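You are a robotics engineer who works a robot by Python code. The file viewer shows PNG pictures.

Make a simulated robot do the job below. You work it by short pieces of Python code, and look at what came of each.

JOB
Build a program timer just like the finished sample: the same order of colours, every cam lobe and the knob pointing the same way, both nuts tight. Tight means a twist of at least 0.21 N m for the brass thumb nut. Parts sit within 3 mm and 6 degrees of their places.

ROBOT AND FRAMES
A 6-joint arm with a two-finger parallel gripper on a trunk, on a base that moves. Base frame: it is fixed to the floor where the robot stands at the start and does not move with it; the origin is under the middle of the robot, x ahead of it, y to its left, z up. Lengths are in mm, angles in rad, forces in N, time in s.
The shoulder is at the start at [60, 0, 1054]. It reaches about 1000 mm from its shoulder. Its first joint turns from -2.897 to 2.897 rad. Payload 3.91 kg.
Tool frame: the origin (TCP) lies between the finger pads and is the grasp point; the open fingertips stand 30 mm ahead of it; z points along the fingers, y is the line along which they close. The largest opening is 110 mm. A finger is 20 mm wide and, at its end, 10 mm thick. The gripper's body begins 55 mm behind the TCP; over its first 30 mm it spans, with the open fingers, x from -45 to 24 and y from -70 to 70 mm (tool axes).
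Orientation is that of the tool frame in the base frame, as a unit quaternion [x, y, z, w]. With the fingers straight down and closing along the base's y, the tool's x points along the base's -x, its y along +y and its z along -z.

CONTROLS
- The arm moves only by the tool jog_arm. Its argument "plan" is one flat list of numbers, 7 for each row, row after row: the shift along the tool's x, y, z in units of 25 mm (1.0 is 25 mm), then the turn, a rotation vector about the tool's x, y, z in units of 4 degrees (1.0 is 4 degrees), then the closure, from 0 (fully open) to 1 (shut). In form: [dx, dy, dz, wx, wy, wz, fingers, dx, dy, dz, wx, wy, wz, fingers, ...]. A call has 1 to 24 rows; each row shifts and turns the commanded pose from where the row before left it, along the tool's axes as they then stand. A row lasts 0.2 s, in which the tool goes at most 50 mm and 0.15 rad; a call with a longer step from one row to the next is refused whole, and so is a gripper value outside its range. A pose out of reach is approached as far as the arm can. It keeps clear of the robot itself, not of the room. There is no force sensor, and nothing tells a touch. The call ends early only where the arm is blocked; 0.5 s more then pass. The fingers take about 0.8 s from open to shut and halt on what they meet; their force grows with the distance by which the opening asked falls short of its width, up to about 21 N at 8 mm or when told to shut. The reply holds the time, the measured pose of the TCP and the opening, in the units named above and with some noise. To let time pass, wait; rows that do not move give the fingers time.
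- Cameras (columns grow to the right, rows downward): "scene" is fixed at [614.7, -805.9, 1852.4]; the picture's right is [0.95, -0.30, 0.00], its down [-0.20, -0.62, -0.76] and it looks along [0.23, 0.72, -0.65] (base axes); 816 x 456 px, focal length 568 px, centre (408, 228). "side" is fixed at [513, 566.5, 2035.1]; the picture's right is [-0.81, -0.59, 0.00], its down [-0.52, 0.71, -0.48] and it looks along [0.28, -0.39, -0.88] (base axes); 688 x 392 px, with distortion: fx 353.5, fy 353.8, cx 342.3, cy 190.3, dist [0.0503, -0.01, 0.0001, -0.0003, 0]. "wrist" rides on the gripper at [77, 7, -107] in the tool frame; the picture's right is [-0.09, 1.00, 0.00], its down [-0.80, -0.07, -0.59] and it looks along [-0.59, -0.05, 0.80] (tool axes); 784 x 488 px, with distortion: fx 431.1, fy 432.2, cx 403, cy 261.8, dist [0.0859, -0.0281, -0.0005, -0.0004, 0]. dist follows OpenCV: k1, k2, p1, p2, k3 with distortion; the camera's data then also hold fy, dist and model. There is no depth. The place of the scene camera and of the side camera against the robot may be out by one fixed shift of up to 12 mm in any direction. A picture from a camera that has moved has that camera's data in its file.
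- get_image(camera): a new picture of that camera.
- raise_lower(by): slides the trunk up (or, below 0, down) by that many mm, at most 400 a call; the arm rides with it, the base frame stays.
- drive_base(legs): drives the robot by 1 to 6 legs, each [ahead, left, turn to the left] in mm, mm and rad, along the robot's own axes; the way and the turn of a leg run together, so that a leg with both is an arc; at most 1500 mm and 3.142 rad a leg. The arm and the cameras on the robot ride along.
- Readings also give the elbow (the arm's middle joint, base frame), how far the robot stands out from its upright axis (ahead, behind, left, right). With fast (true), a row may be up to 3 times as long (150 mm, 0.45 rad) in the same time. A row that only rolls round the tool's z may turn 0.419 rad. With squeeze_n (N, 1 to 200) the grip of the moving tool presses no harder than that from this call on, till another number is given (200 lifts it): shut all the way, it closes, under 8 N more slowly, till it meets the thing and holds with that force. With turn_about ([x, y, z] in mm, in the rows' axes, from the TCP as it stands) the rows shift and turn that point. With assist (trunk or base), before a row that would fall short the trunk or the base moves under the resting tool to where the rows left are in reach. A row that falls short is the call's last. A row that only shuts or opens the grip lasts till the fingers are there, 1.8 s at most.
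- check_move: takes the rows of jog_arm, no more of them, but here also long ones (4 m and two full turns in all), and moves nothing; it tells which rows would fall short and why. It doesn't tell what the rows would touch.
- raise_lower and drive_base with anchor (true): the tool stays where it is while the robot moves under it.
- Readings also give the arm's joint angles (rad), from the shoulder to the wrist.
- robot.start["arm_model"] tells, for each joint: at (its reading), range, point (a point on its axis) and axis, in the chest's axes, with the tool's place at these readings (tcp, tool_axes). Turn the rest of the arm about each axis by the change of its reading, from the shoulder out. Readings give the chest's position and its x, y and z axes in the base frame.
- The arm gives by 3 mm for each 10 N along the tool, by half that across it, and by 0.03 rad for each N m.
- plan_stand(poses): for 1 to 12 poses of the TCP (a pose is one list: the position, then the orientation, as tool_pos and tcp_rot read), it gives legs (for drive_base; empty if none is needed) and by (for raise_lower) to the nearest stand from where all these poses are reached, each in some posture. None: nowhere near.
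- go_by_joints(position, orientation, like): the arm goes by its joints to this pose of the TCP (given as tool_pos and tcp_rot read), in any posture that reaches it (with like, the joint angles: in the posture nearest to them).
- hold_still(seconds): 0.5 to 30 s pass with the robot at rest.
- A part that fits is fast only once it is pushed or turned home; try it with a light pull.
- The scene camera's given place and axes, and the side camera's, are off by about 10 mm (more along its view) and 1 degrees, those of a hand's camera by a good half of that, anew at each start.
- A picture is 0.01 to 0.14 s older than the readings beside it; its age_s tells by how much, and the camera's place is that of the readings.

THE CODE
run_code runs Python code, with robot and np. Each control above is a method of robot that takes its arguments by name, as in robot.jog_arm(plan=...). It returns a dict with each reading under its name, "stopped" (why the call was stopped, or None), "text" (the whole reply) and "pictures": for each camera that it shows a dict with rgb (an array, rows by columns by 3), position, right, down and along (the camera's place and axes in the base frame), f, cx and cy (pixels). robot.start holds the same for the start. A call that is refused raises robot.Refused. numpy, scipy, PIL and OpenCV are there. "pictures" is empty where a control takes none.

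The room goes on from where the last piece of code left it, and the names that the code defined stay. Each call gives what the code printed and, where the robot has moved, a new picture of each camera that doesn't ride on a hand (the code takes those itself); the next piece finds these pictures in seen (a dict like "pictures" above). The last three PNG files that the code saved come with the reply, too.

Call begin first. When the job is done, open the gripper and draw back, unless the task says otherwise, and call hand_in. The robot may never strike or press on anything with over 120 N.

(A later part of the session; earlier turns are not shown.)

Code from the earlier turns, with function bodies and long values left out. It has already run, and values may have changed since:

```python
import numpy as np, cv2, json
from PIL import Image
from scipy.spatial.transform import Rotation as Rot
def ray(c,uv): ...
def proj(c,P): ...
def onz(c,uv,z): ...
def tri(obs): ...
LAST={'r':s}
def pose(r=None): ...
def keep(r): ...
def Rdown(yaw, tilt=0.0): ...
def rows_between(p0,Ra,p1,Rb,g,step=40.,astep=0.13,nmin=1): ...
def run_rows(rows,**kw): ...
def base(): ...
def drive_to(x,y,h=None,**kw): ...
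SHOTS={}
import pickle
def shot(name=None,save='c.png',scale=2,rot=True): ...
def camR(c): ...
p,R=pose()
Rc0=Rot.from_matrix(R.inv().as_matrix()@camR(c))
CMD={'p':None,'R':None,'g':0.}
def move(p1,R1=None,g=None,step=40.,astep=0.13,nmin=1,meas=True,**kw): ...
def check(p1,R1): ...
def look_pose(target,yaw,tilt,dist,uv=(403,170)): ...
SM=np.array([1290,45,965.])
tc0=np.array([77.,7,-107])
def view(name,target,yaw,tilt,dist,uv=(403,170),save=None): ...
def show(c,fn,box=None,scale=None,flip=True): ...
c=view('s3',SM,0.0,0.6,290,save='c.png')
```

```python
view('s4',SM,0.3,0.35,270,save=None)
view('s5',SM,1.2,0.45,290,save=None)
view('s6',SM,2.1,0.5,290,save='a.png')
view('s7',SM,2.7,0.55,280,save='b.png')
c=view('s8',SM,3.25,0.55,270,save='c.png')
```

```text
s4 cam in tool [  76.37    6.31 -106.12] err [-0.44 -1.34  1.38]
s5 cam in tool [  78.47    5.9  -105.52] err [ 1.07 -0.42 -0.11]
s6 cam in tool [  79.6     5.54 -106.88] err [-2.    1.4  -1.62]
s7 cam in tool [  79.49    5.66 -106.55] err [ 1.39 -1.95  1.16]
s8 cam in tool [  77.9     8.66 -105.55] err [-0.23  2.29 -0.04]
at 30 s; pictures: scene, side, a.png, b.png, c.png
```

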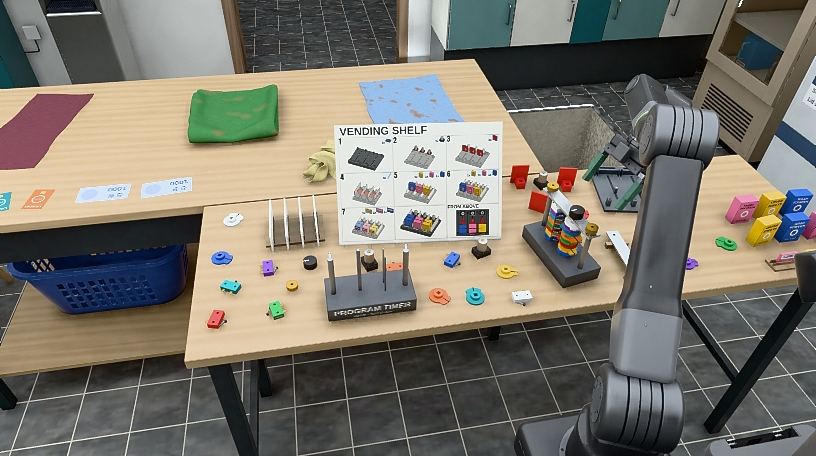

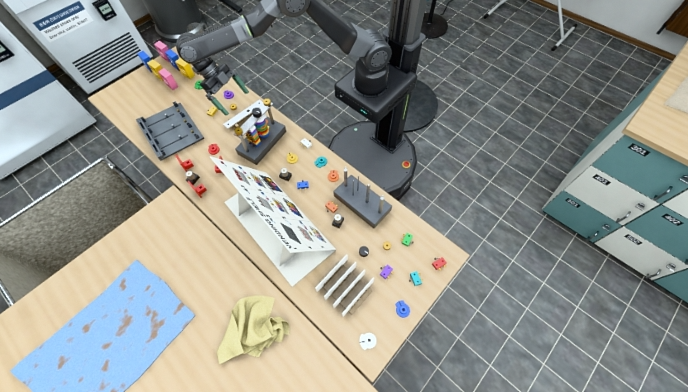

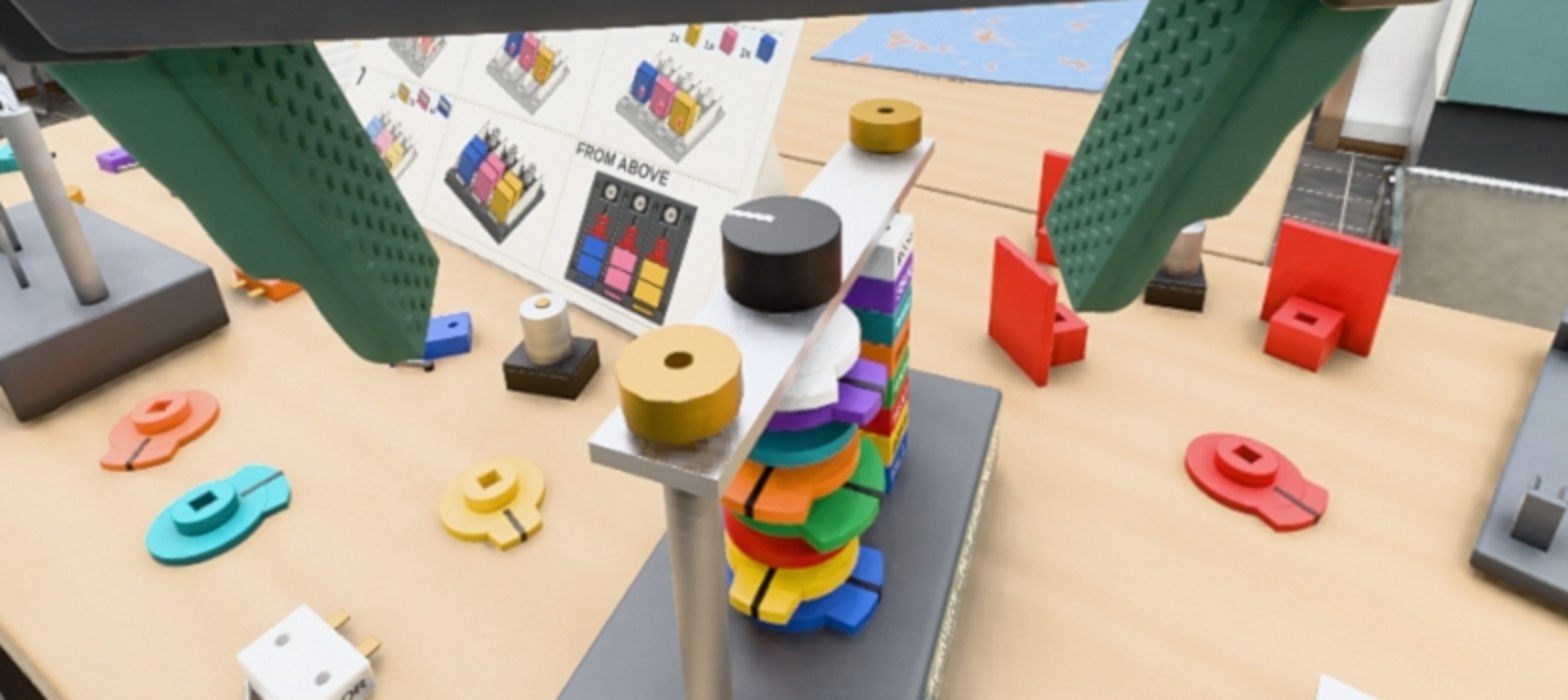

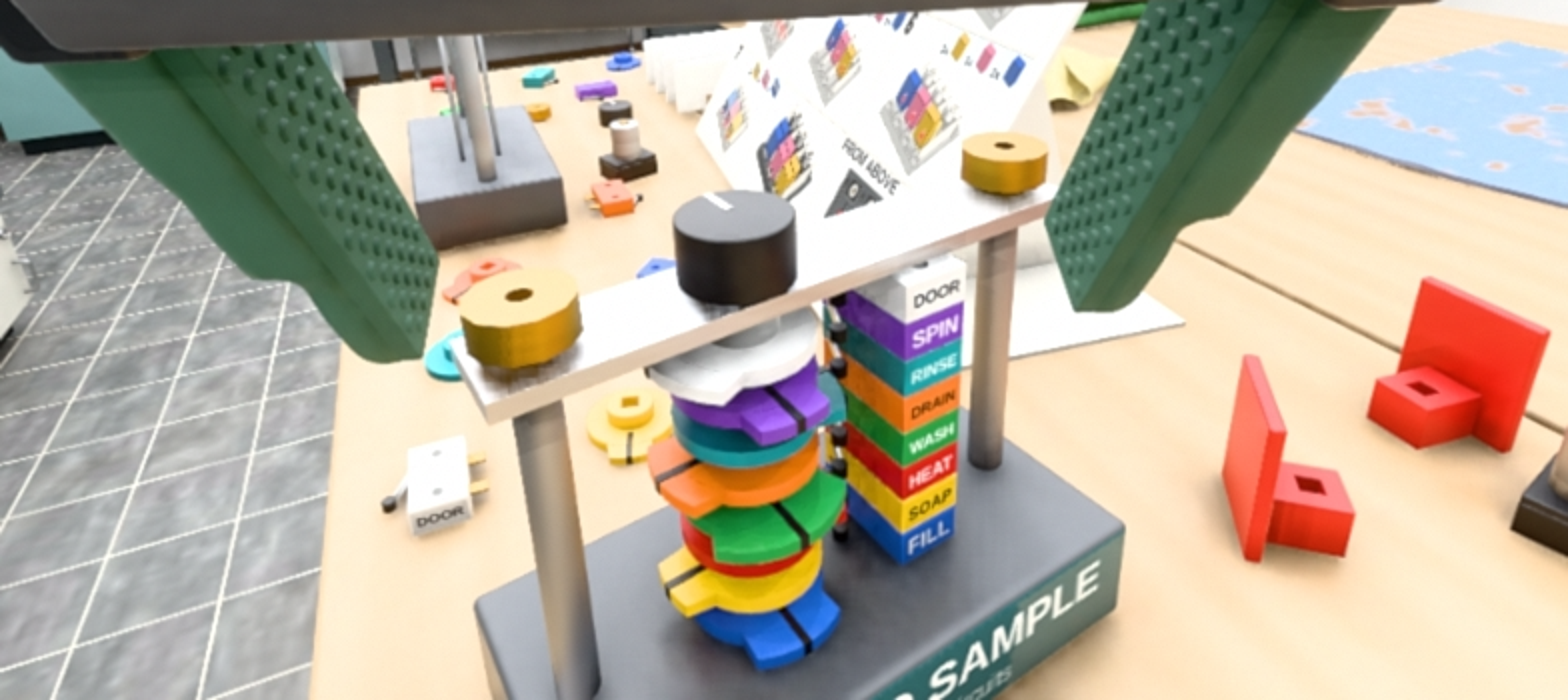

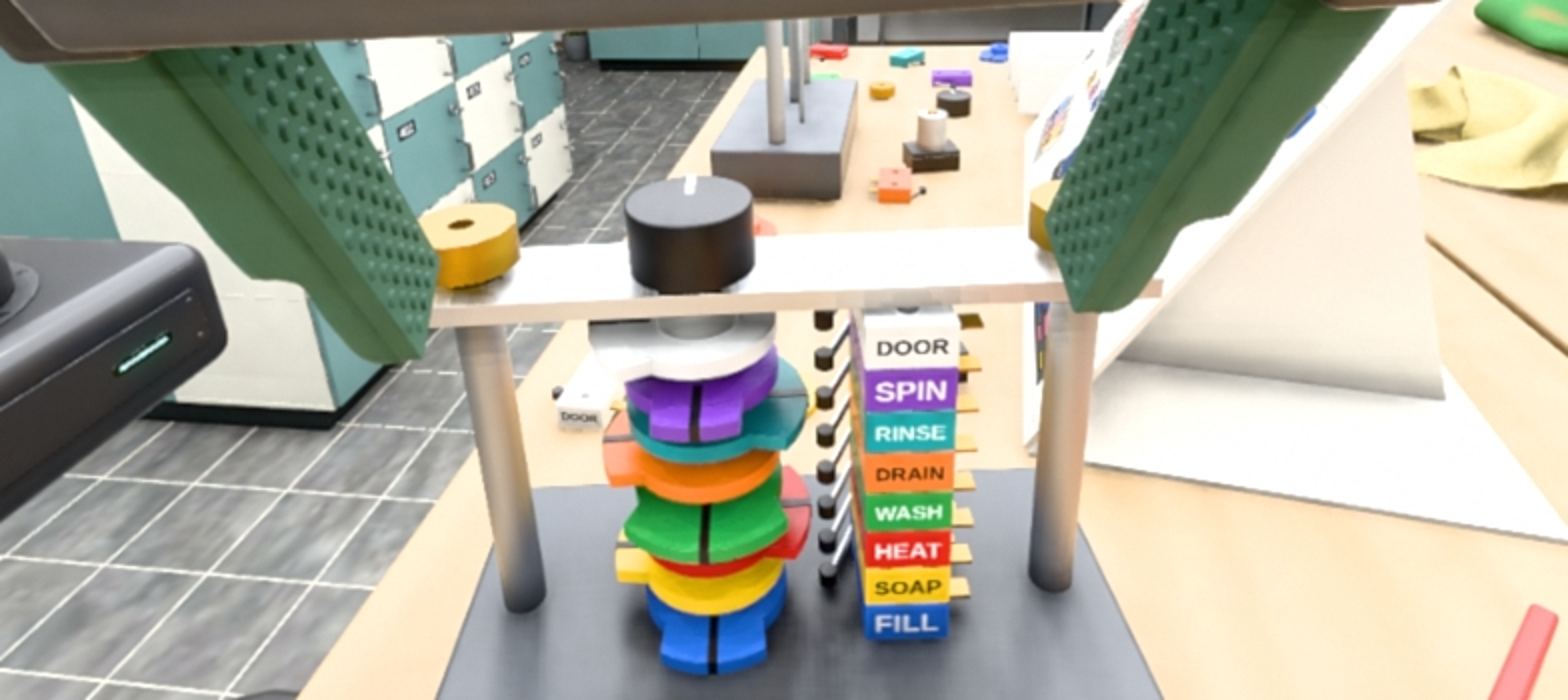

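```python
view('s9',[1320,50,900],3.2,0.55,300,save='a.png')
p,R=pose()
move(p+[0,0,90],Rdown(2.4,0.1))
view('p1',[1450,0,880],1.57,0.0,300,uv=(403,140),save='b.png')
c=view('p2',[1600,20,870],1.2,0.0,300,uv=(403,140),save='c.png')
```

```text
s9 cam in tool [  78.75    6.9  -106.19] err [-0.29 -0.19 -0.32]
p1 cam in tool [  78.32    5.48 -105.7 ] err [-0.45  0.67 -0.97]
p2 cam in tool [  77.27    4.66 -106.03] err [0.61 1.19 2.53]
at 38 s; pictures: scene, side, a.png, b.png, c.png
```

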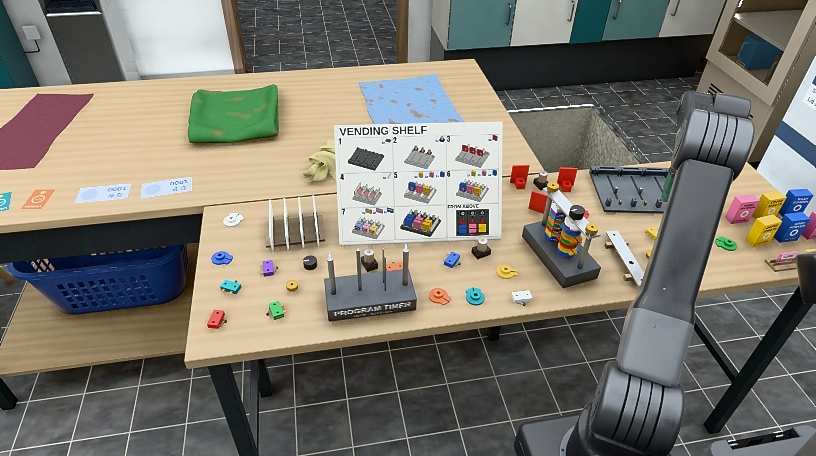

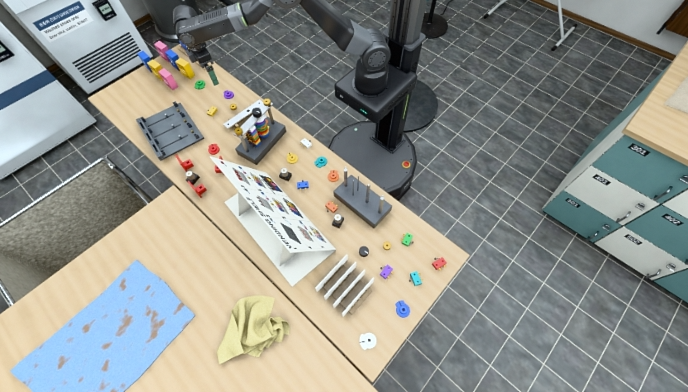

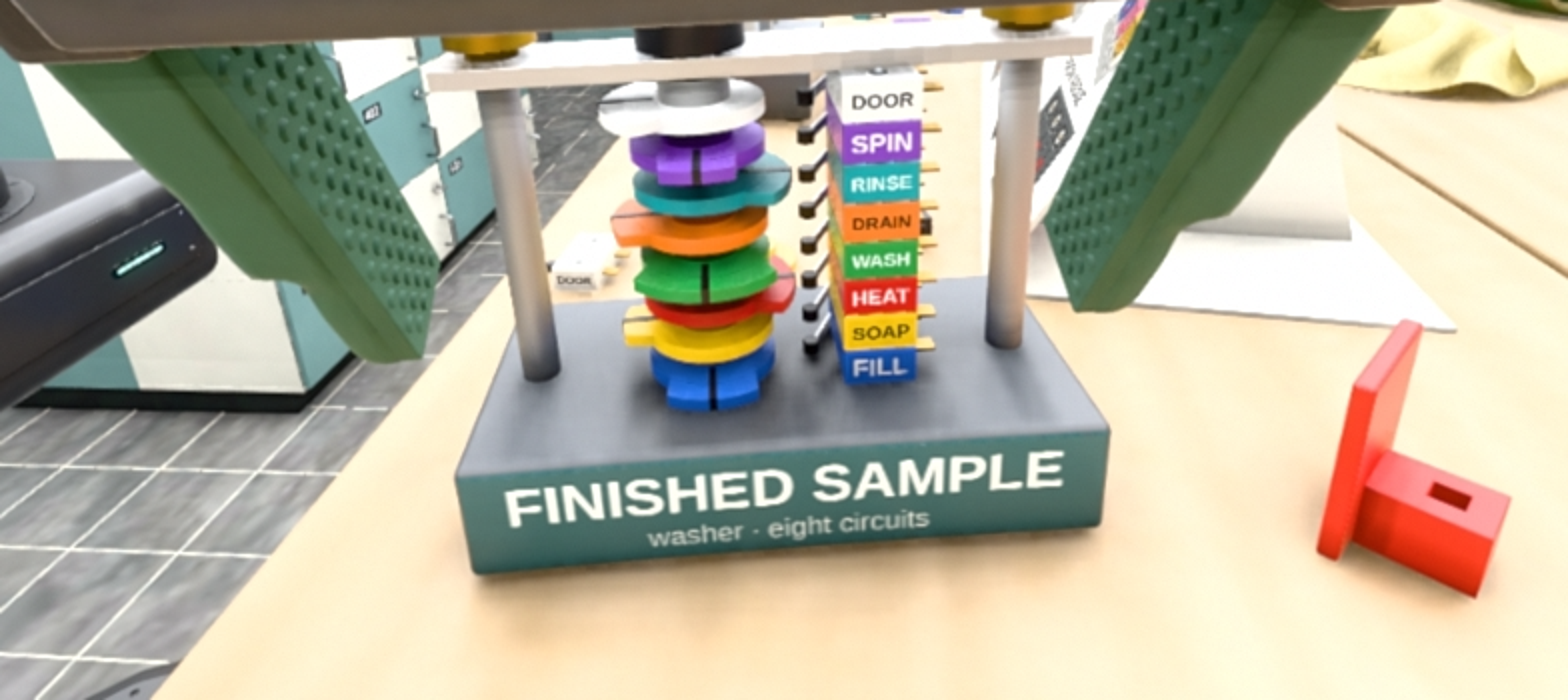

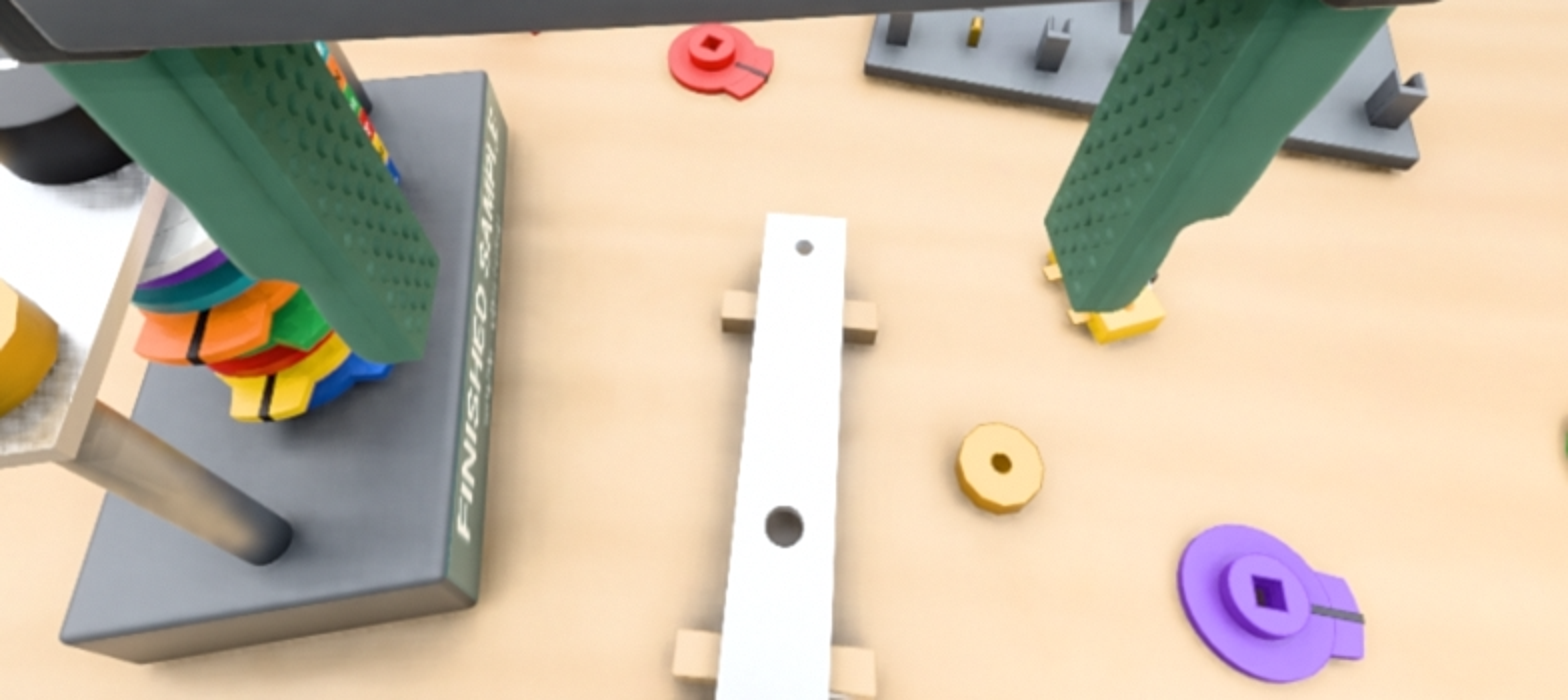

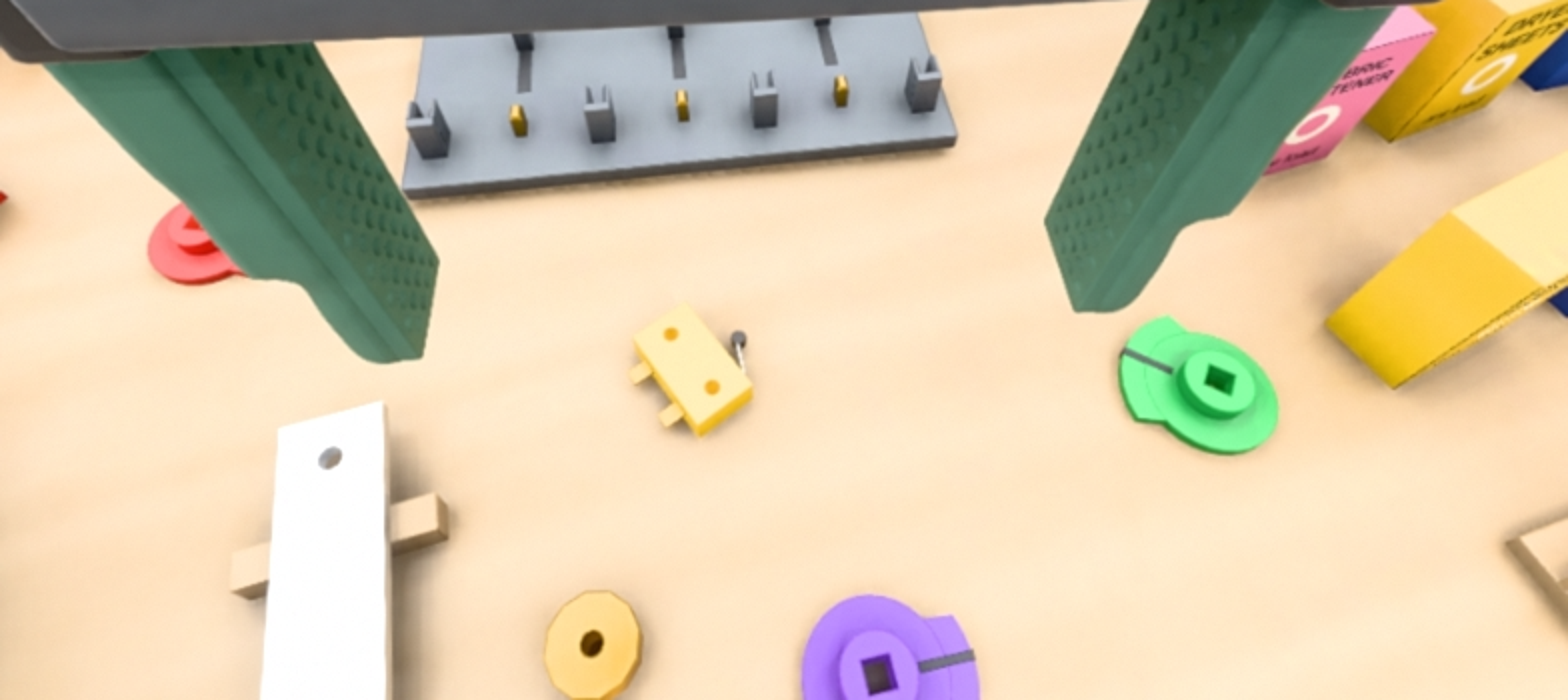

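```python
def carry(z=1160,yaw=None):
    p,R=pose();b=base()
    if p[2]<z-5: move([p[0],p[1],z],R)
    move([b[0]+400*np.cos(b[2]),b[1]+400*np.sin(b[2]),z],Rdown(b[2] if yaw is None else yaw))
carry()
drive_to(790,-440)
TB=np.array([800,58,960.])
view('b1',TB,1.45,0.0,300,uv=(403,150),save='a.png')
view('b2',TB,1.45,0.5,290,uv=(403,170),save='b.png')
c=view('b3',TB+[0,0,40],0.6,0.2,230,uv=(403,170),save='c.png')
```

```text
move off by [ 0.09 -5.38 -2.5 ] [0. 0. 0.]
base [ 793.9  -442.6     1.45]
b1 cam in tool [  79.96    5.98 -104.6 ] err [-0.03  0.39  0.29]
b2 cam in tool [  78.96    6.74 -107.03] err [ 0.84 -1.25 -1.42]
b3 cam in tool [  78.74    6.27 -106.16] err [-0.52  1.14 -0.09]
at 50 s; pictures: scene, side, a.png, b.png, c.png
```

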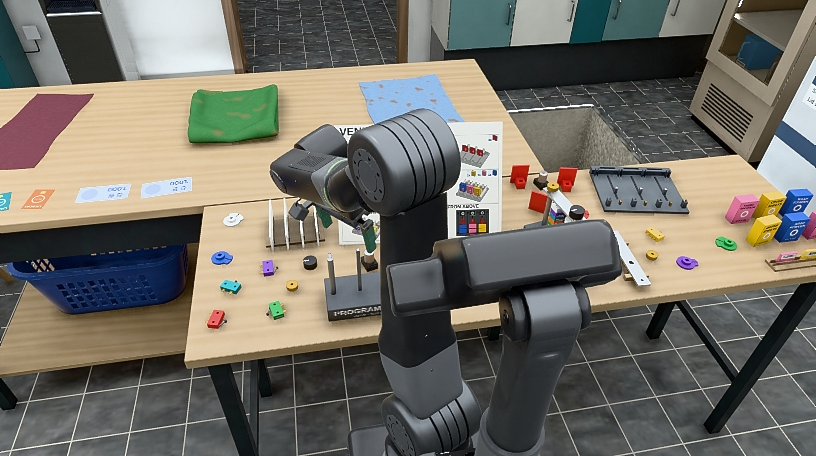

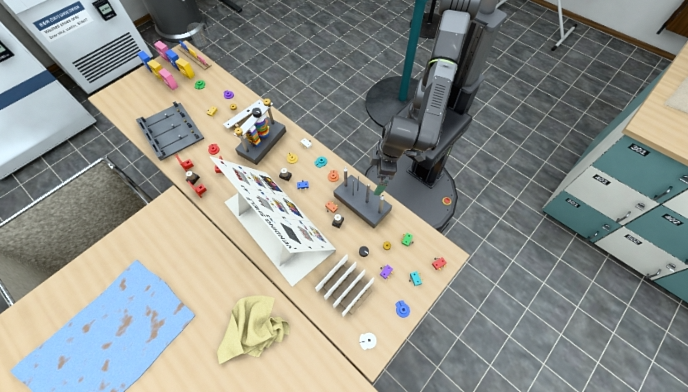

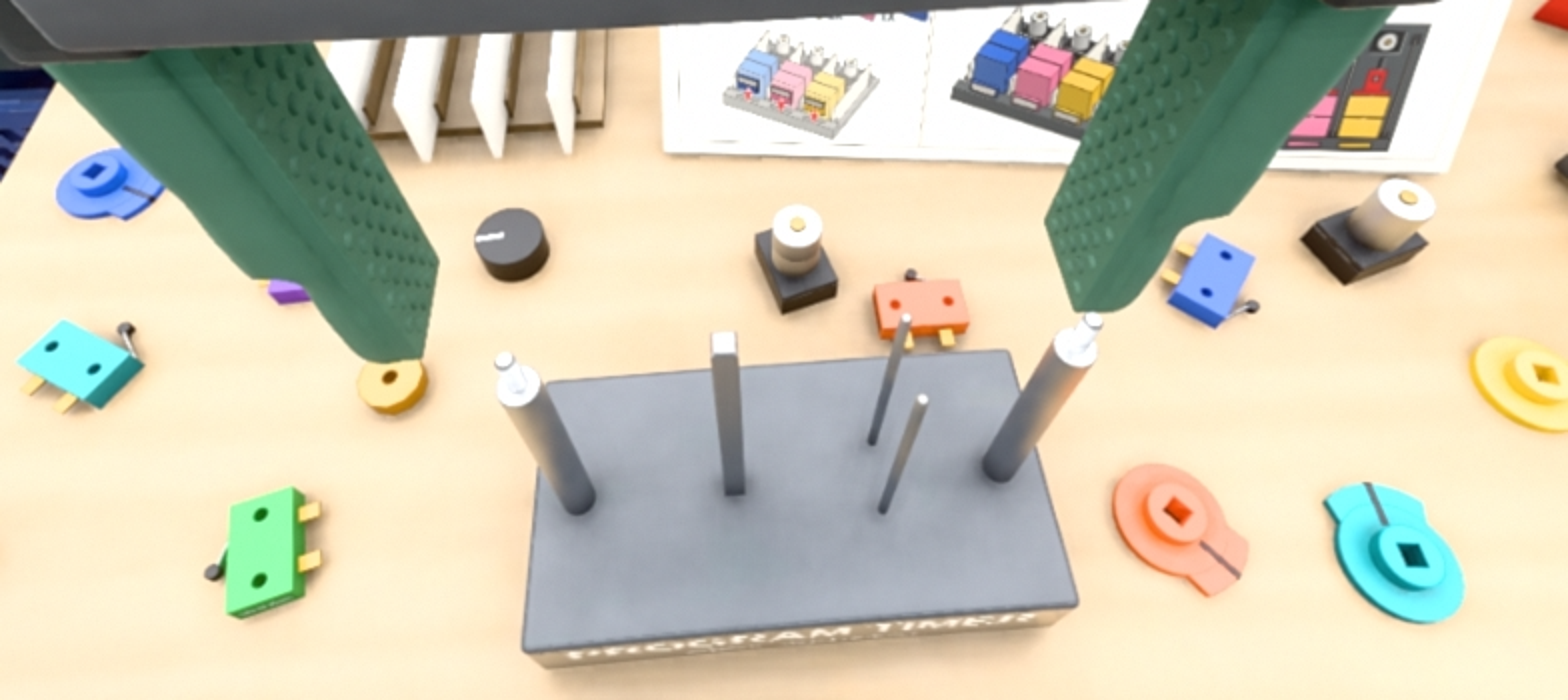

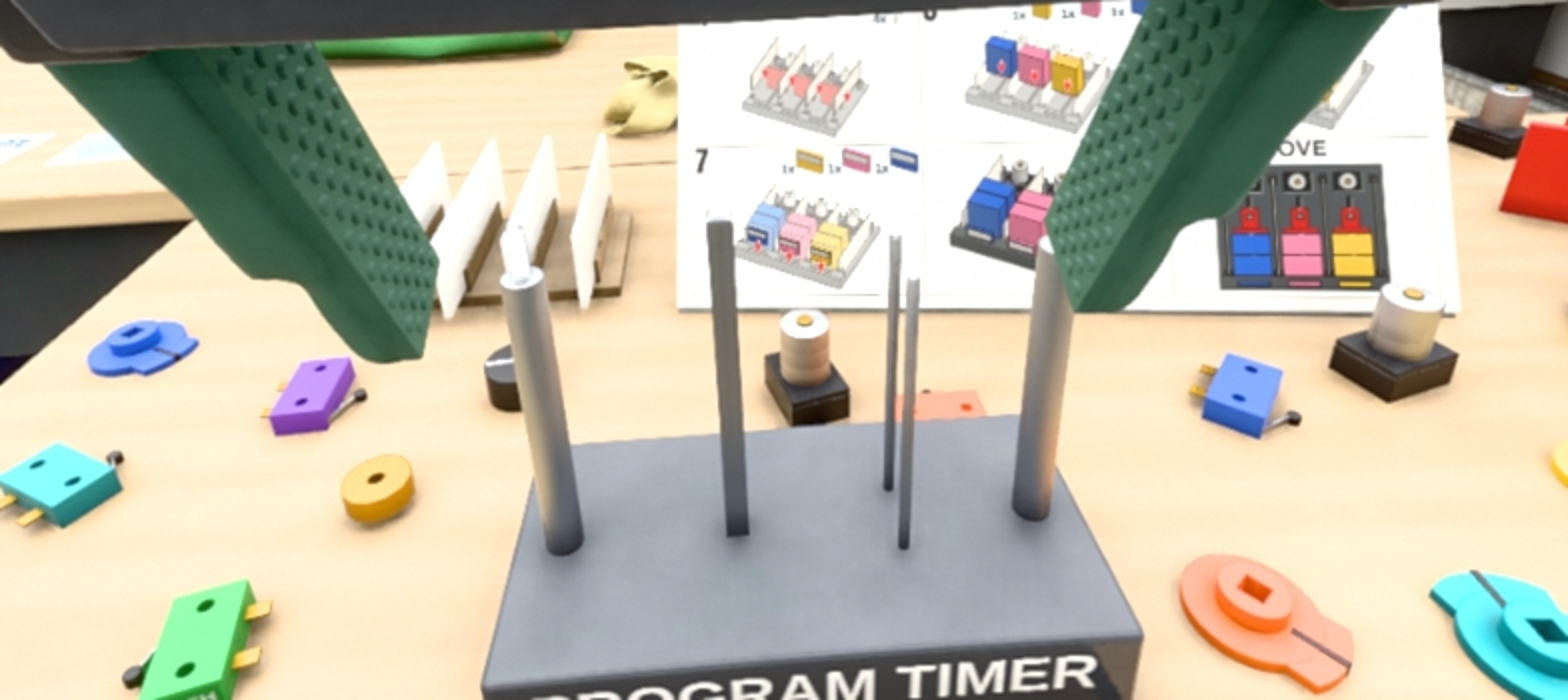

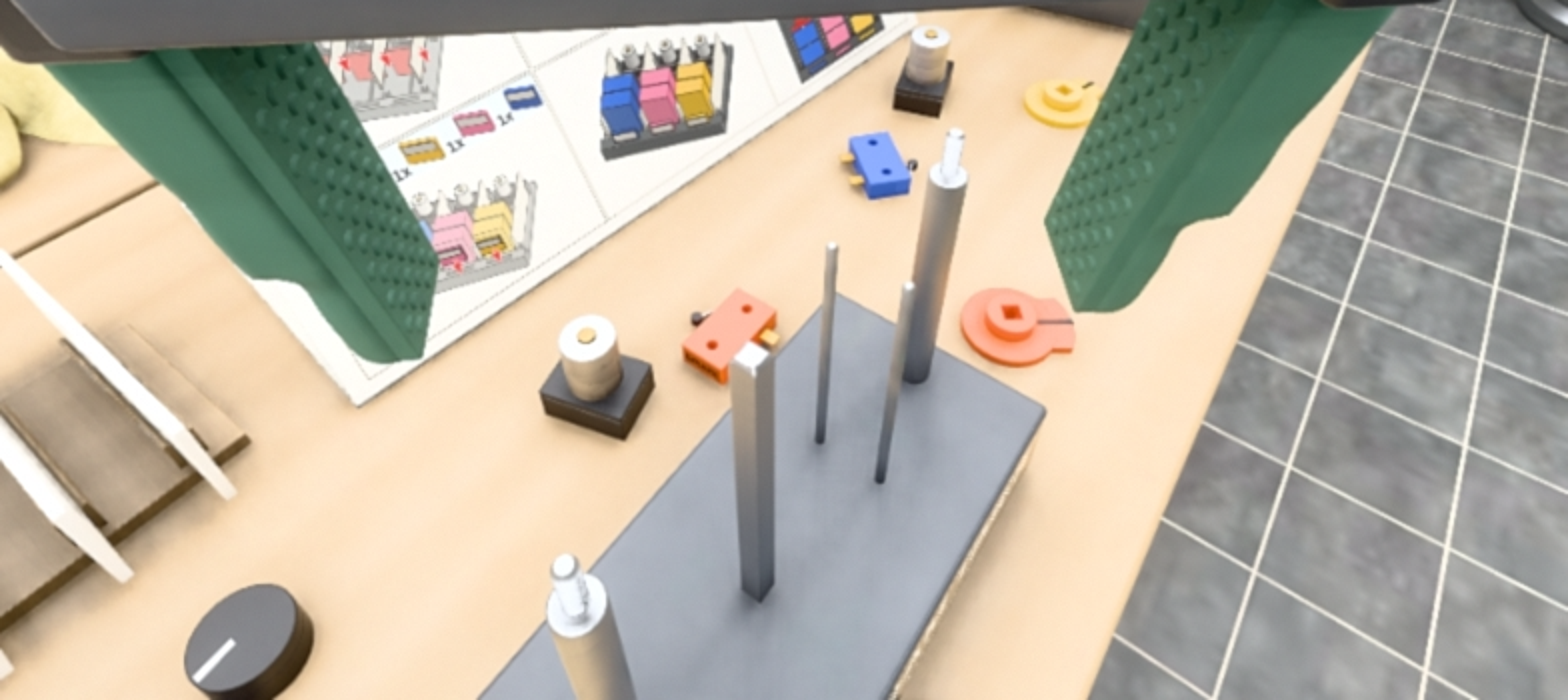

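```python
T2=TB+[0,0,25]
specs=[(0.0,0.0,260),(-0.12,0.4,270),(0.7,-0.2,270),(1.45,-0.3,270),(1.45,0.0,250),(2.2,-0.2,270),(2.3,0.3,270),(3.0,0.0,260),(3.0,0.4,270),(1.9,0.1,240),(1.0,0.3,250)]
for i,(yaw,tilt,d) in enumerate(specs):
    pp,RR=look_pose(T2,yaw,tilt,d,(403,160));print(pp+RR.apply([0,0,30]))
```

```text
[ 774.66   59.92 1086.84]
[ 730.57   68.65 1075.86]
[ 793.47   55.46 1099.63]
[ 798.34   63.08 1099.72]
[ 795.85   36.94 1077.66]
[ 802.07   51.3  1099.63]
[ 838.81   11.17 1082.42]
[ 824.82   52.52 1086.84]
[ 869.18   45.85 1075.86]
[ 807.15   33.27 1066.31]
[ 772.83   18.6  1067.19]
at 50 s; pictures: none, as the robot has not moved
```

```python
for i,(yaw,tilt,d) in enumerate(specs):
    view('c%d'%i,T2,yaw,tilt,d,(403,160))
def sheet(imgs,fn,cols=3,flip=True):
    h,w=imgs[0].shape[:2];rows=(len(imgs)+cols-1)//cols
    o=np.zeros((rows*h,cols*w,3),np.uint8)
    for i,im in enumerate(imgs):
        o[(i//cols)*h:(i//cols+1)*h,(i%cols)*w:(i%cols+1)*w]=im[::-1,::-1] if flip else im
    Image.fromarray(o).save(fn)
sheet([SHOTS['c%d'%i]['rgb'][:345,100:700] for i in range(11)],'a.png')
pickle.dump(SHOTS,open('shots.pkl','wb'))
```

```text
c0 cam in tool [  75.73    5.74 -105.01] err [-0.76  0.58  0.56]
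c1 cam in tool [  77.51    6.19 -105.86] err [ 0.13 -0.65  0.4 ]
c2 cam in tool [  76.52    6.12 -105.91] err [ 1.68 -0.4   0.26]
c3 cam in tool [  78.76    5.79 -106.55] err [-2.1   0.02  0.22]
c4 cam in tool [  78.05    6.67 -105.04] err [ 0.65 -1.94  0.74]
c5 cam in tool [  76.89    5.63 -106.46] err [ 1.13  1.28 -1.64]
c6 cam in tool [  78.86    6.89 -107.1 ] err [-0.62  0.25  0.62]
c7 cam in tool [  77.67    6.   -106.4 ] err [ 0.38 -0.32 -0.54]
c8 cam in tool [  79.51    6.17 -104.38] err [-0.95  1.2   1.  ]
c9 cam in tool [  78.11    6.21 -105.92] err [-0.11 -1.43 -0.36]
c10 cam in tool [  77.43    5.45 -106.19] err [-0.54  0.86 -0.25]
at 68 s; pictures: scene, side, a.png
```

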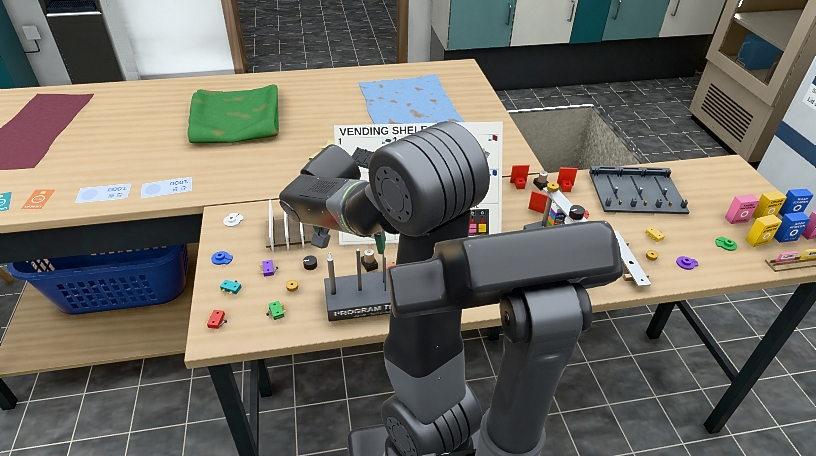

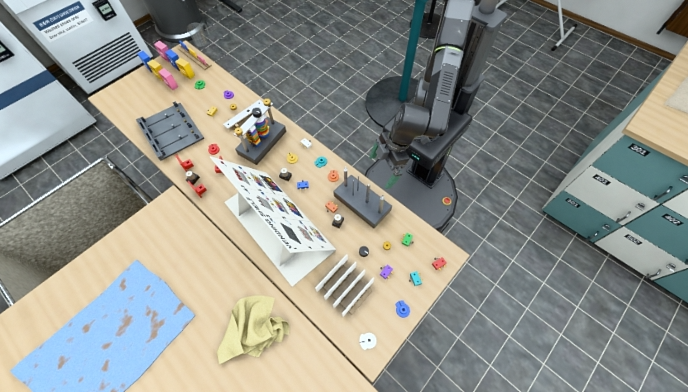

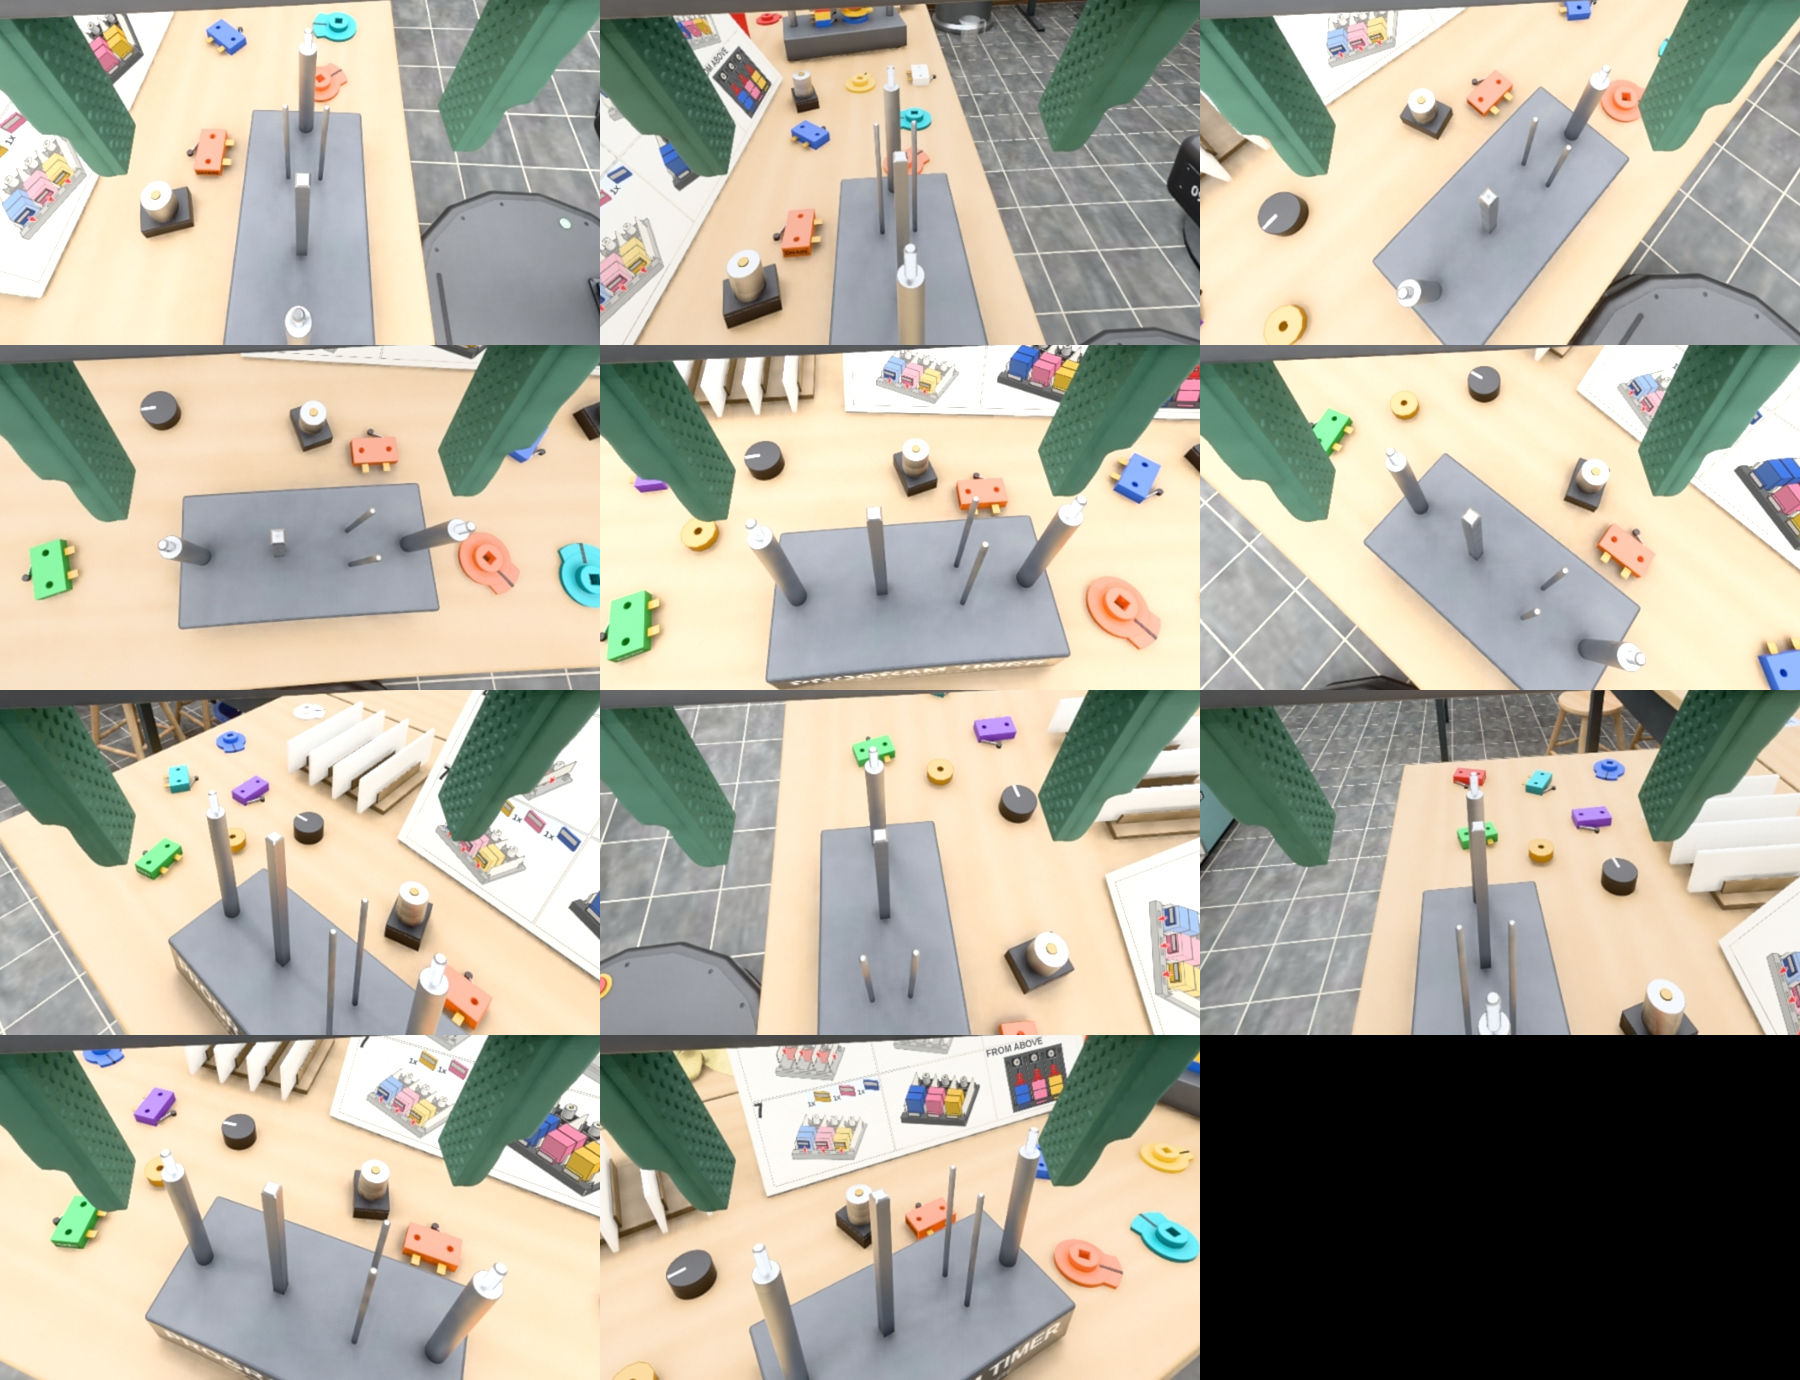

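```python
from scipy.optimize import least_squares
raw={0:dict(ST=(302,179),RB=(285,107),RF=(326,108),RS=(308,31),BR=(252,111),FR=(360,114),M1=(158,195),LS=(298,311)),
1:dict(ST=(900,156),RB=(876,125),RF=(914,123),RS=(891,68),LS=(910,248),BR=(840,181),FR=(946,174),M1=(743,262)),
2:dict(ST=(1488,196),RB=(1535,120),RF=(1568,147),RS=(1606,70),LS=(1405,292),BR=(1540,87),FR=(1628,159),BL=(1373,261),M1=(1421,100)),
3:dict(ST=(277,536),RB=(372,512),RF=(378,558),RS=(469,528),LS=(163,545),BL=(183,497),BR=(418,484),FL=(179,627),FR=(438,609),M1=(313,412)),
4:dict(ST=(874,512),RB=(975,498),RF=(985,544),RS=(1080,499),LS=(751,523),BL=(781,534),BR=(1030,516),FL=(766,678),FR=(1069,655),M1=(916,449)),
5:dict(ST=(1470,516),RB=(1565,571),RF=(1537,611),RS=(1640,659),LS=(1391,453),BL=(1445,454),FL=(1364,542),BR=(1640,608),M1=(1598,472)),
6:dict(ST=(275,838),RB=(364,901),RF=(332,932),RS=(439,959),LS=(212,793),BL=(263,869),FL=(169,941),M1=(414,891)),
7:dict(ST=(880,835),RB=(916,953),RF=(863,958),LS=(873,750),BL=(934,822),FL=(821,828),M1=(1051,946)),
8:dict(ST=(1478,826),RB=(1511,922),RF=(1459,928),LS=(1474,775),RS=(1493,998),BL=(1535,882),FL=(1423,890),M1=(1666,995)),
9:dict(ST=(273,1190),RB=(386,1223),RF=(373,1271),RS=(500,1268),LS=(166,1153),BL=(216,1197),FL=(146,1316),M1=(375,1169)),
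10:dict(ST=(880,1196),RB=(952,1168),RF=(981,1196),RS=(1032,1131),LS=(759,1247),BR=(985,1212),FR=(1075,1305),M1=(858,1194))}
obs={i:{k:np.array([699-(v[0]-(i%3)*600),344-(v[1]-(i//3)*345)],float) for k,v in d.items()} for i,d in raw.items()}
names=sorted({k for d in obs.values() for k in d})
P0={k:tri([(SHOTS['c%d'%i],obs[i][k]) for i in obs if k in obs[i]])[0] for k in names}
INTR={k:c[k] for k in('f','fy','cx','cy','dist')}
def mkcam(pos,Rm,rgb=None):
    if isinstance(Rm,Rot): Rm=Rm.as_matrix()
    d=dict(INTR);d.update(position=np.array(pos,float),right=Rm[:,0],down=Rm[:,1],along=Rm[:,2],rgb=rgb);return d
def ortho(M):
    u,_,vt=np.linalg.svd(M);return u@vt
def ba(src):
    poses=[]
    for i in obs:
        c=SHOTS['c%d'%i]
        if src=='cam': poses.append((c['position'],Rot.from_matrix(ortho(camR(c)))))
        else:
            Rt=Rot.from_quat(c['tcp_rot']);poses.append((np.array(c['tool_pos'])+Rt.apply(tc0),Rt*Rc0))
    def f(x):
        he=x[:6];pts=x[6:6+3*len(names)].reshape(-1,3);ns=x[6+3*len(names):].reshape(-1,6);res=[]
        for i in obs:
            pp,RR=poses[i]
            cam=mkcam(pp+RR.apply(he[:3])+ns[i,:3],Rot.from_rotvec(ns[i,3:])*RR*Rot.from_rotvec(he[3:]))
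            ks=list(obs[i]);res.append(((proj(cam,[pts[names.index(k)] for k in ks])-np.array([obs[i][k] for k in ks]))/0.6).ravel())
        res.append((ns/np.array([1,1,1,.003,.003,.003])).ravel())
        return np.concatenate(res)
    x0=np.r_[np.zeros(6),np.array([P0[k] for k in names]).ravel(),np.zeros(66)]
    o=least_squares(f,x0,x_scale='jac');x=o.x
    ns=x[6+3*len(names):].reshape(-1,6)
    print(src,'cost',o.cost,'he',x[:3],np.degrees(x[3:6]),'noise',ns[:,:3].std(0),ns[:,3:].std(0)*1000,'px',np.std(o.fun[:-66])*.6)
    return x,poses
x,poses=ba('tool');x,poses=ba('cam')
PT=dict(zip(names,x[6:6+3*len(names)].reshape(-1,3)))
for k in PT: print(k,PT[k])
```

```text
tool cost 102.1061538828613 he [-3.77 -0.04  8.13] [-0.07  0.56 -0.7 ] noise [0.57 0.48 0.67] [1.48 2.31 1.58] px 0.591828881877191
cam cost 104.83380637348701 he [-2.95  1.46  1.99] [-0.1   0.47 -0.55] noise [0.76 0.59 0.73] [1.6  1.96 1.93] px 0.5923036725548675
BL [720.59 111.12 890.44]
BR [916.39  87.44 889.73]
FL [710.1   15.13 894.07]
FR [902.84  -8.62 892.73]
LS [ 732.42   60.73 1016.42]
M1 [840.33 163.49 897.77]
RB [847.21  59.56 998.69]
RF [844.18  34.16 998.57]
RS [ 892.61   41.08 1016.07]
ST [ 791.05   53.8  1016.31]
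at 68 s; pictures: none, as the robot has not moved
```

```python
ex=[(1.45,0.0,420,(403,150)),(1.45,0.0,300,(470,110)),(1.45,0.0,300,(330,110)),(1.45,0.0,215,(403,150)),(0.4,0.0,380,(403,120)),(2.6,0.0,380,(403,120))]
for i,(yaw,tilt,d,uv) in enumerate(ex):
    pp,RR=look_pose(T2,yaw,tilt,d,uv);print(pp+RR.apply([0,0,30]))
    view('c%d'%(11+i),T2,yaw,tilt,d,uv)
sheet([SHOTS['c%d'%i]['rgb'][:345,100:700] for i in range(11,17)],'a.png')
src=r'''
from scipy.ndimage import map_coordinates
def Rz(a):
    c,s_=np.cos(a),np.sin(a);return np.array([[c,-s_,0],[s_,c,0],[0,0,1.]])
def seg(a,b,n,m=0.5):
    a=np.array(a,float);b=np.array(b,float);t=(np.arange(n)+m)/(n-1+2*m)
    d=(b-a)/np.linalg.norm(b-a)
    return a+t[:,None]*(b-a),np.tile(d,(n,1))
def arc(cx,cy,z,r,a0,a1,n):
    a=a0+(np.arange(n)+.5)/n*(a1-a0)
    return np.c_[cx+r*np.cos(a),cy+r*np.sin(a),np.full(n,z)],np.c_[-np.sin(a),np.cos(a),np.zeros(n)]
def cylsil(cx,cy,r,z0,z1,C,n):
    d=np.array([C[0]-cx,C[1]-cy]);L=np.linalg.norm(d);a=np.arctan2(d[1],d[0]);b=np.arccos(min(r/max(L,1e-6),1))
    o=[seg([cx+r*np.cos(a+sg*b),cy+r*np.sin(a+sg*b),z0],[cx+r*np.cos(a+sg*b),cy+r*np.sin(a+sg*b),z1],n) for sg in(1,-1)]
    return np.vstack([q[0] for q in o]),np.vstack([q[1] for q in o])
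def cat(L):
    return np.vstack([q[0] for q in L]),np.vstack([q[1] for q in L]),np.concatenate([[q[2]]*len(q[0]) for q in L])
def hit_cyl(P,C,cx,cy,r,z0,z1):
    # does segment P->C pass through the cylinder
    D=C-P;ox=P[:,0]-cx;oy=P[:,1]-cy
    a=D[:,0]**2+D[:,1]**2+1e-9;b=ox*D[:,0]+oy*D[:,1];c=ox*ox+oy*oy-r*r
    disc=b*b-a*c;sq=np.sqrt(np.maximum(disc,0));t0=(-b-sq)/a;t1=(-b+sq)/a
    ta=(z0-P[:,2])/D[:,2];tb=(z1-P[:,2])/D[:,2]
    lo=np.maximum(np.maximum(t0,np.minimum(ta,tb)),1e-4);hi=np.minimum(np.minimum(t1,np.maximum(ta,tb)),1)
    return (disc>0)&(hi>lo)
def hit_box(P,C,lo,hi):
    D=C-P+1e-9;ta=(np.array(lo)-P)/D;tb=(np.array(hi)-P)/D
    t0=np.maximum(np.minimum(ta,tb).max(1),1e-4);t1=np.minimum(np.maximum(ta,tb).min(1),1)
    return t1>t0
def grip_mask(rgb,dil=4):
    hsv=cv2.cvtColor(rgb,cv2.COLOR_RGB2HSV).astype(int)
    m=((hsv[...,0]>=66)&(hsv[...,0]<=86)&(hsv[...,1]>60)&(hsv[...,2]<200)).astype(np.uint8)
    m=cv2.morphologyEx(m,cv2.MORPH_OPEN,np.ones((3,3),np.uint8))
    n,lab,st,_=cv2.connectedComponentsWithStats(m)
    o=np.zeros_like(m)
    for i in range(1,n):
        if st[i,4]>2500 and st[i,1]+st[i,3]>300: o[lab==i]=1
    v,u=np.mgrid[:488,:784]
    o[v>355-(u-110)*31/620.-3]=1
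    o=cv2.dilate(o,np.ones((2*dil+1,2*dil+1),np.uint8))
    o[:3]=1;o[:,:3]=1;o[:,-3:]=1
    return o>0
def profiles(rgb,uv,nrm,W,st=0.25,tw=1.0):
    s_=np.arange(-W-1,W+1+1e-6,st);tan=np.c_[-nrm[:,1],nrm[:,0]]
    img=rgb.astype(np.float32);acc=0
    for t in(-tw,0,tw):
        X=(uv[:,0,None]+nrm[:,0,None]*s_+tan[:,0,None]*t).astype(np.float32);Y=(uv[:,1,None]+nrm[:,1,None]*s_+tan[:,1,None]*t).astype(np.float32)
        acc=acc+cv2.remap(img,X,Y,cv2.INTER_CUBIC,borderMode=cv2.BORDER_REPLICATE)/3
    k=int(round(0.75/st))
    g=np.linalg.norm(acc[:,2*k:]-acc[:,:-2*k],axis=2)/(2*k*st)
    return s_[k:-k],g
def find_edges(rgb,uv,nrm,W,thr=6,tw=1.0):
    s_,g=profiles(rgb,uv,nrm,W,tw=tw)
    pk=np.zeros_like(g,bool);pk[:,1:-1]=(g[:,1:-1]>=g[:,:-2])&(g[:,1:-1]>g[:,2:])
    sc=np.sqrt(g)*np.exp(-0.5*(s_/(0.8*W))**2)*pk
    j=np.clip(sc.argmax(1),1,len(s_)-2);i=np.arange(len(g))
    a,b,c=g[i,j-1],g[i,j],g[i,j+1]
    off=s_[j]+np.clip(0.5*(a-c)/(a-2*b+c-1e-9),-1,1)*(s_[1]-s_[0])
    ok=(sc.max(1)>0)&(b>thr)
    return off,b,ok
def proj_n(cam,P,T):
    uv=proj(cam,P);d=proj(cam,P+0.05*T)-uv;d/=np.linalg.norm(d,axis=1,keepdims=True)+1e-12
    return uv,np.c_[-d[:,1],d[:,0]]
def inimg(uv,mask):
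    u=np.round(uv[:,0]).astype(int);v=np.round(uv[:,1]).astype(int)
    ok=(u>=0)&(u<784)&(v>=0)&(v<488)
    if mask is not None: ok[ok]=~mask[v[ok],u[ok]]
    return ok
def best_shift(rgb,uv,nrm,W):
    s_,g=profiles(rgb,uv,nrm,W*1.5,st=0.25);g=np.sqrt(np.minimum(g,60))
    best=(-1,0,0);i=np.arange(len(uv))
    for dx in np.arange(-W,W+.1,.5):
        for dy in np.arange(-W,W+.1,.5):
            j=np.clip(np.round((nrm[:,0]*dx+nrm[:,1]*dy-s_[0])/.25).astype(int),0,len(s_)-1)
            v=g[i,j].sum()
            if v>best[0]: best=(v,dx,dy)
    return np.array(best[1:])
def overlay(rgb,ptsets,fn=None,box=None,scale=3,flip=True):
    box=[int(b) for b in (box or (100,0,700,345))]
    box=[max(box[0],0),max(box[1],0),min(box[2],rgb.shape[1]),min(box[3],rgb.shape[0])]
    im=cv2.resize(rgb[box[1]:box[3],box[0]:box[2]],None,fx=scale,fy=scale,interpolation=cv2.INTER_CUBIC).copy()
    for uv,col in ptsets:
        for u,v in np.array(uv).reshape(-1,2):
            if abs(u)<3000 and abs(v)<3000:
                cv2.circle(im,(int(round(((u-box[0]+.5)*scale-.5)*8)),int(round(((v-box[1]+.5)*scale-.5)*8))),9,col,-1,cv2.LINE_AA,3)
    if flip: im=im[::-1,::-1].copy()
    if fn: Image.fromarray(im).save(fn)
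    return im
'''
open('vis.py','w').write(src);exec(src)
```

```text
[ 783.76  -20.52 1237.35]
c11 cam in tool [  77.92    5.55 -105.48] err [ 1.54 -0.88 -0.85]
[ 840.77   38.79 1131.57]
c12 cam in tool [  79.25    5.24 -106.3 ] err [0.83 2.21 1.63]
[ 751.93   57.81 1131.06]
c13 cam in tool [  77.27    6.12 -105.96] err [-0.13 -2.01 -1.26]
[ 799.61   54.7  1047.31]
c14 cam in tool [  76.64    6.35 -105.9 ] err [-0.51 -2.    0.09]
[ 759.77   44.63 1208.65]
c15 cam in tool [  76.93    5.72 -106.93] err [-0.57  1.87 -0.35]
[ 834.49   33.34 1208.65]
c16 cam in tool [  77.61    5.96 -105.25] err [ 1.01 -0.24  0.15]
at 80 s; pictures: scene, side, a.png
```

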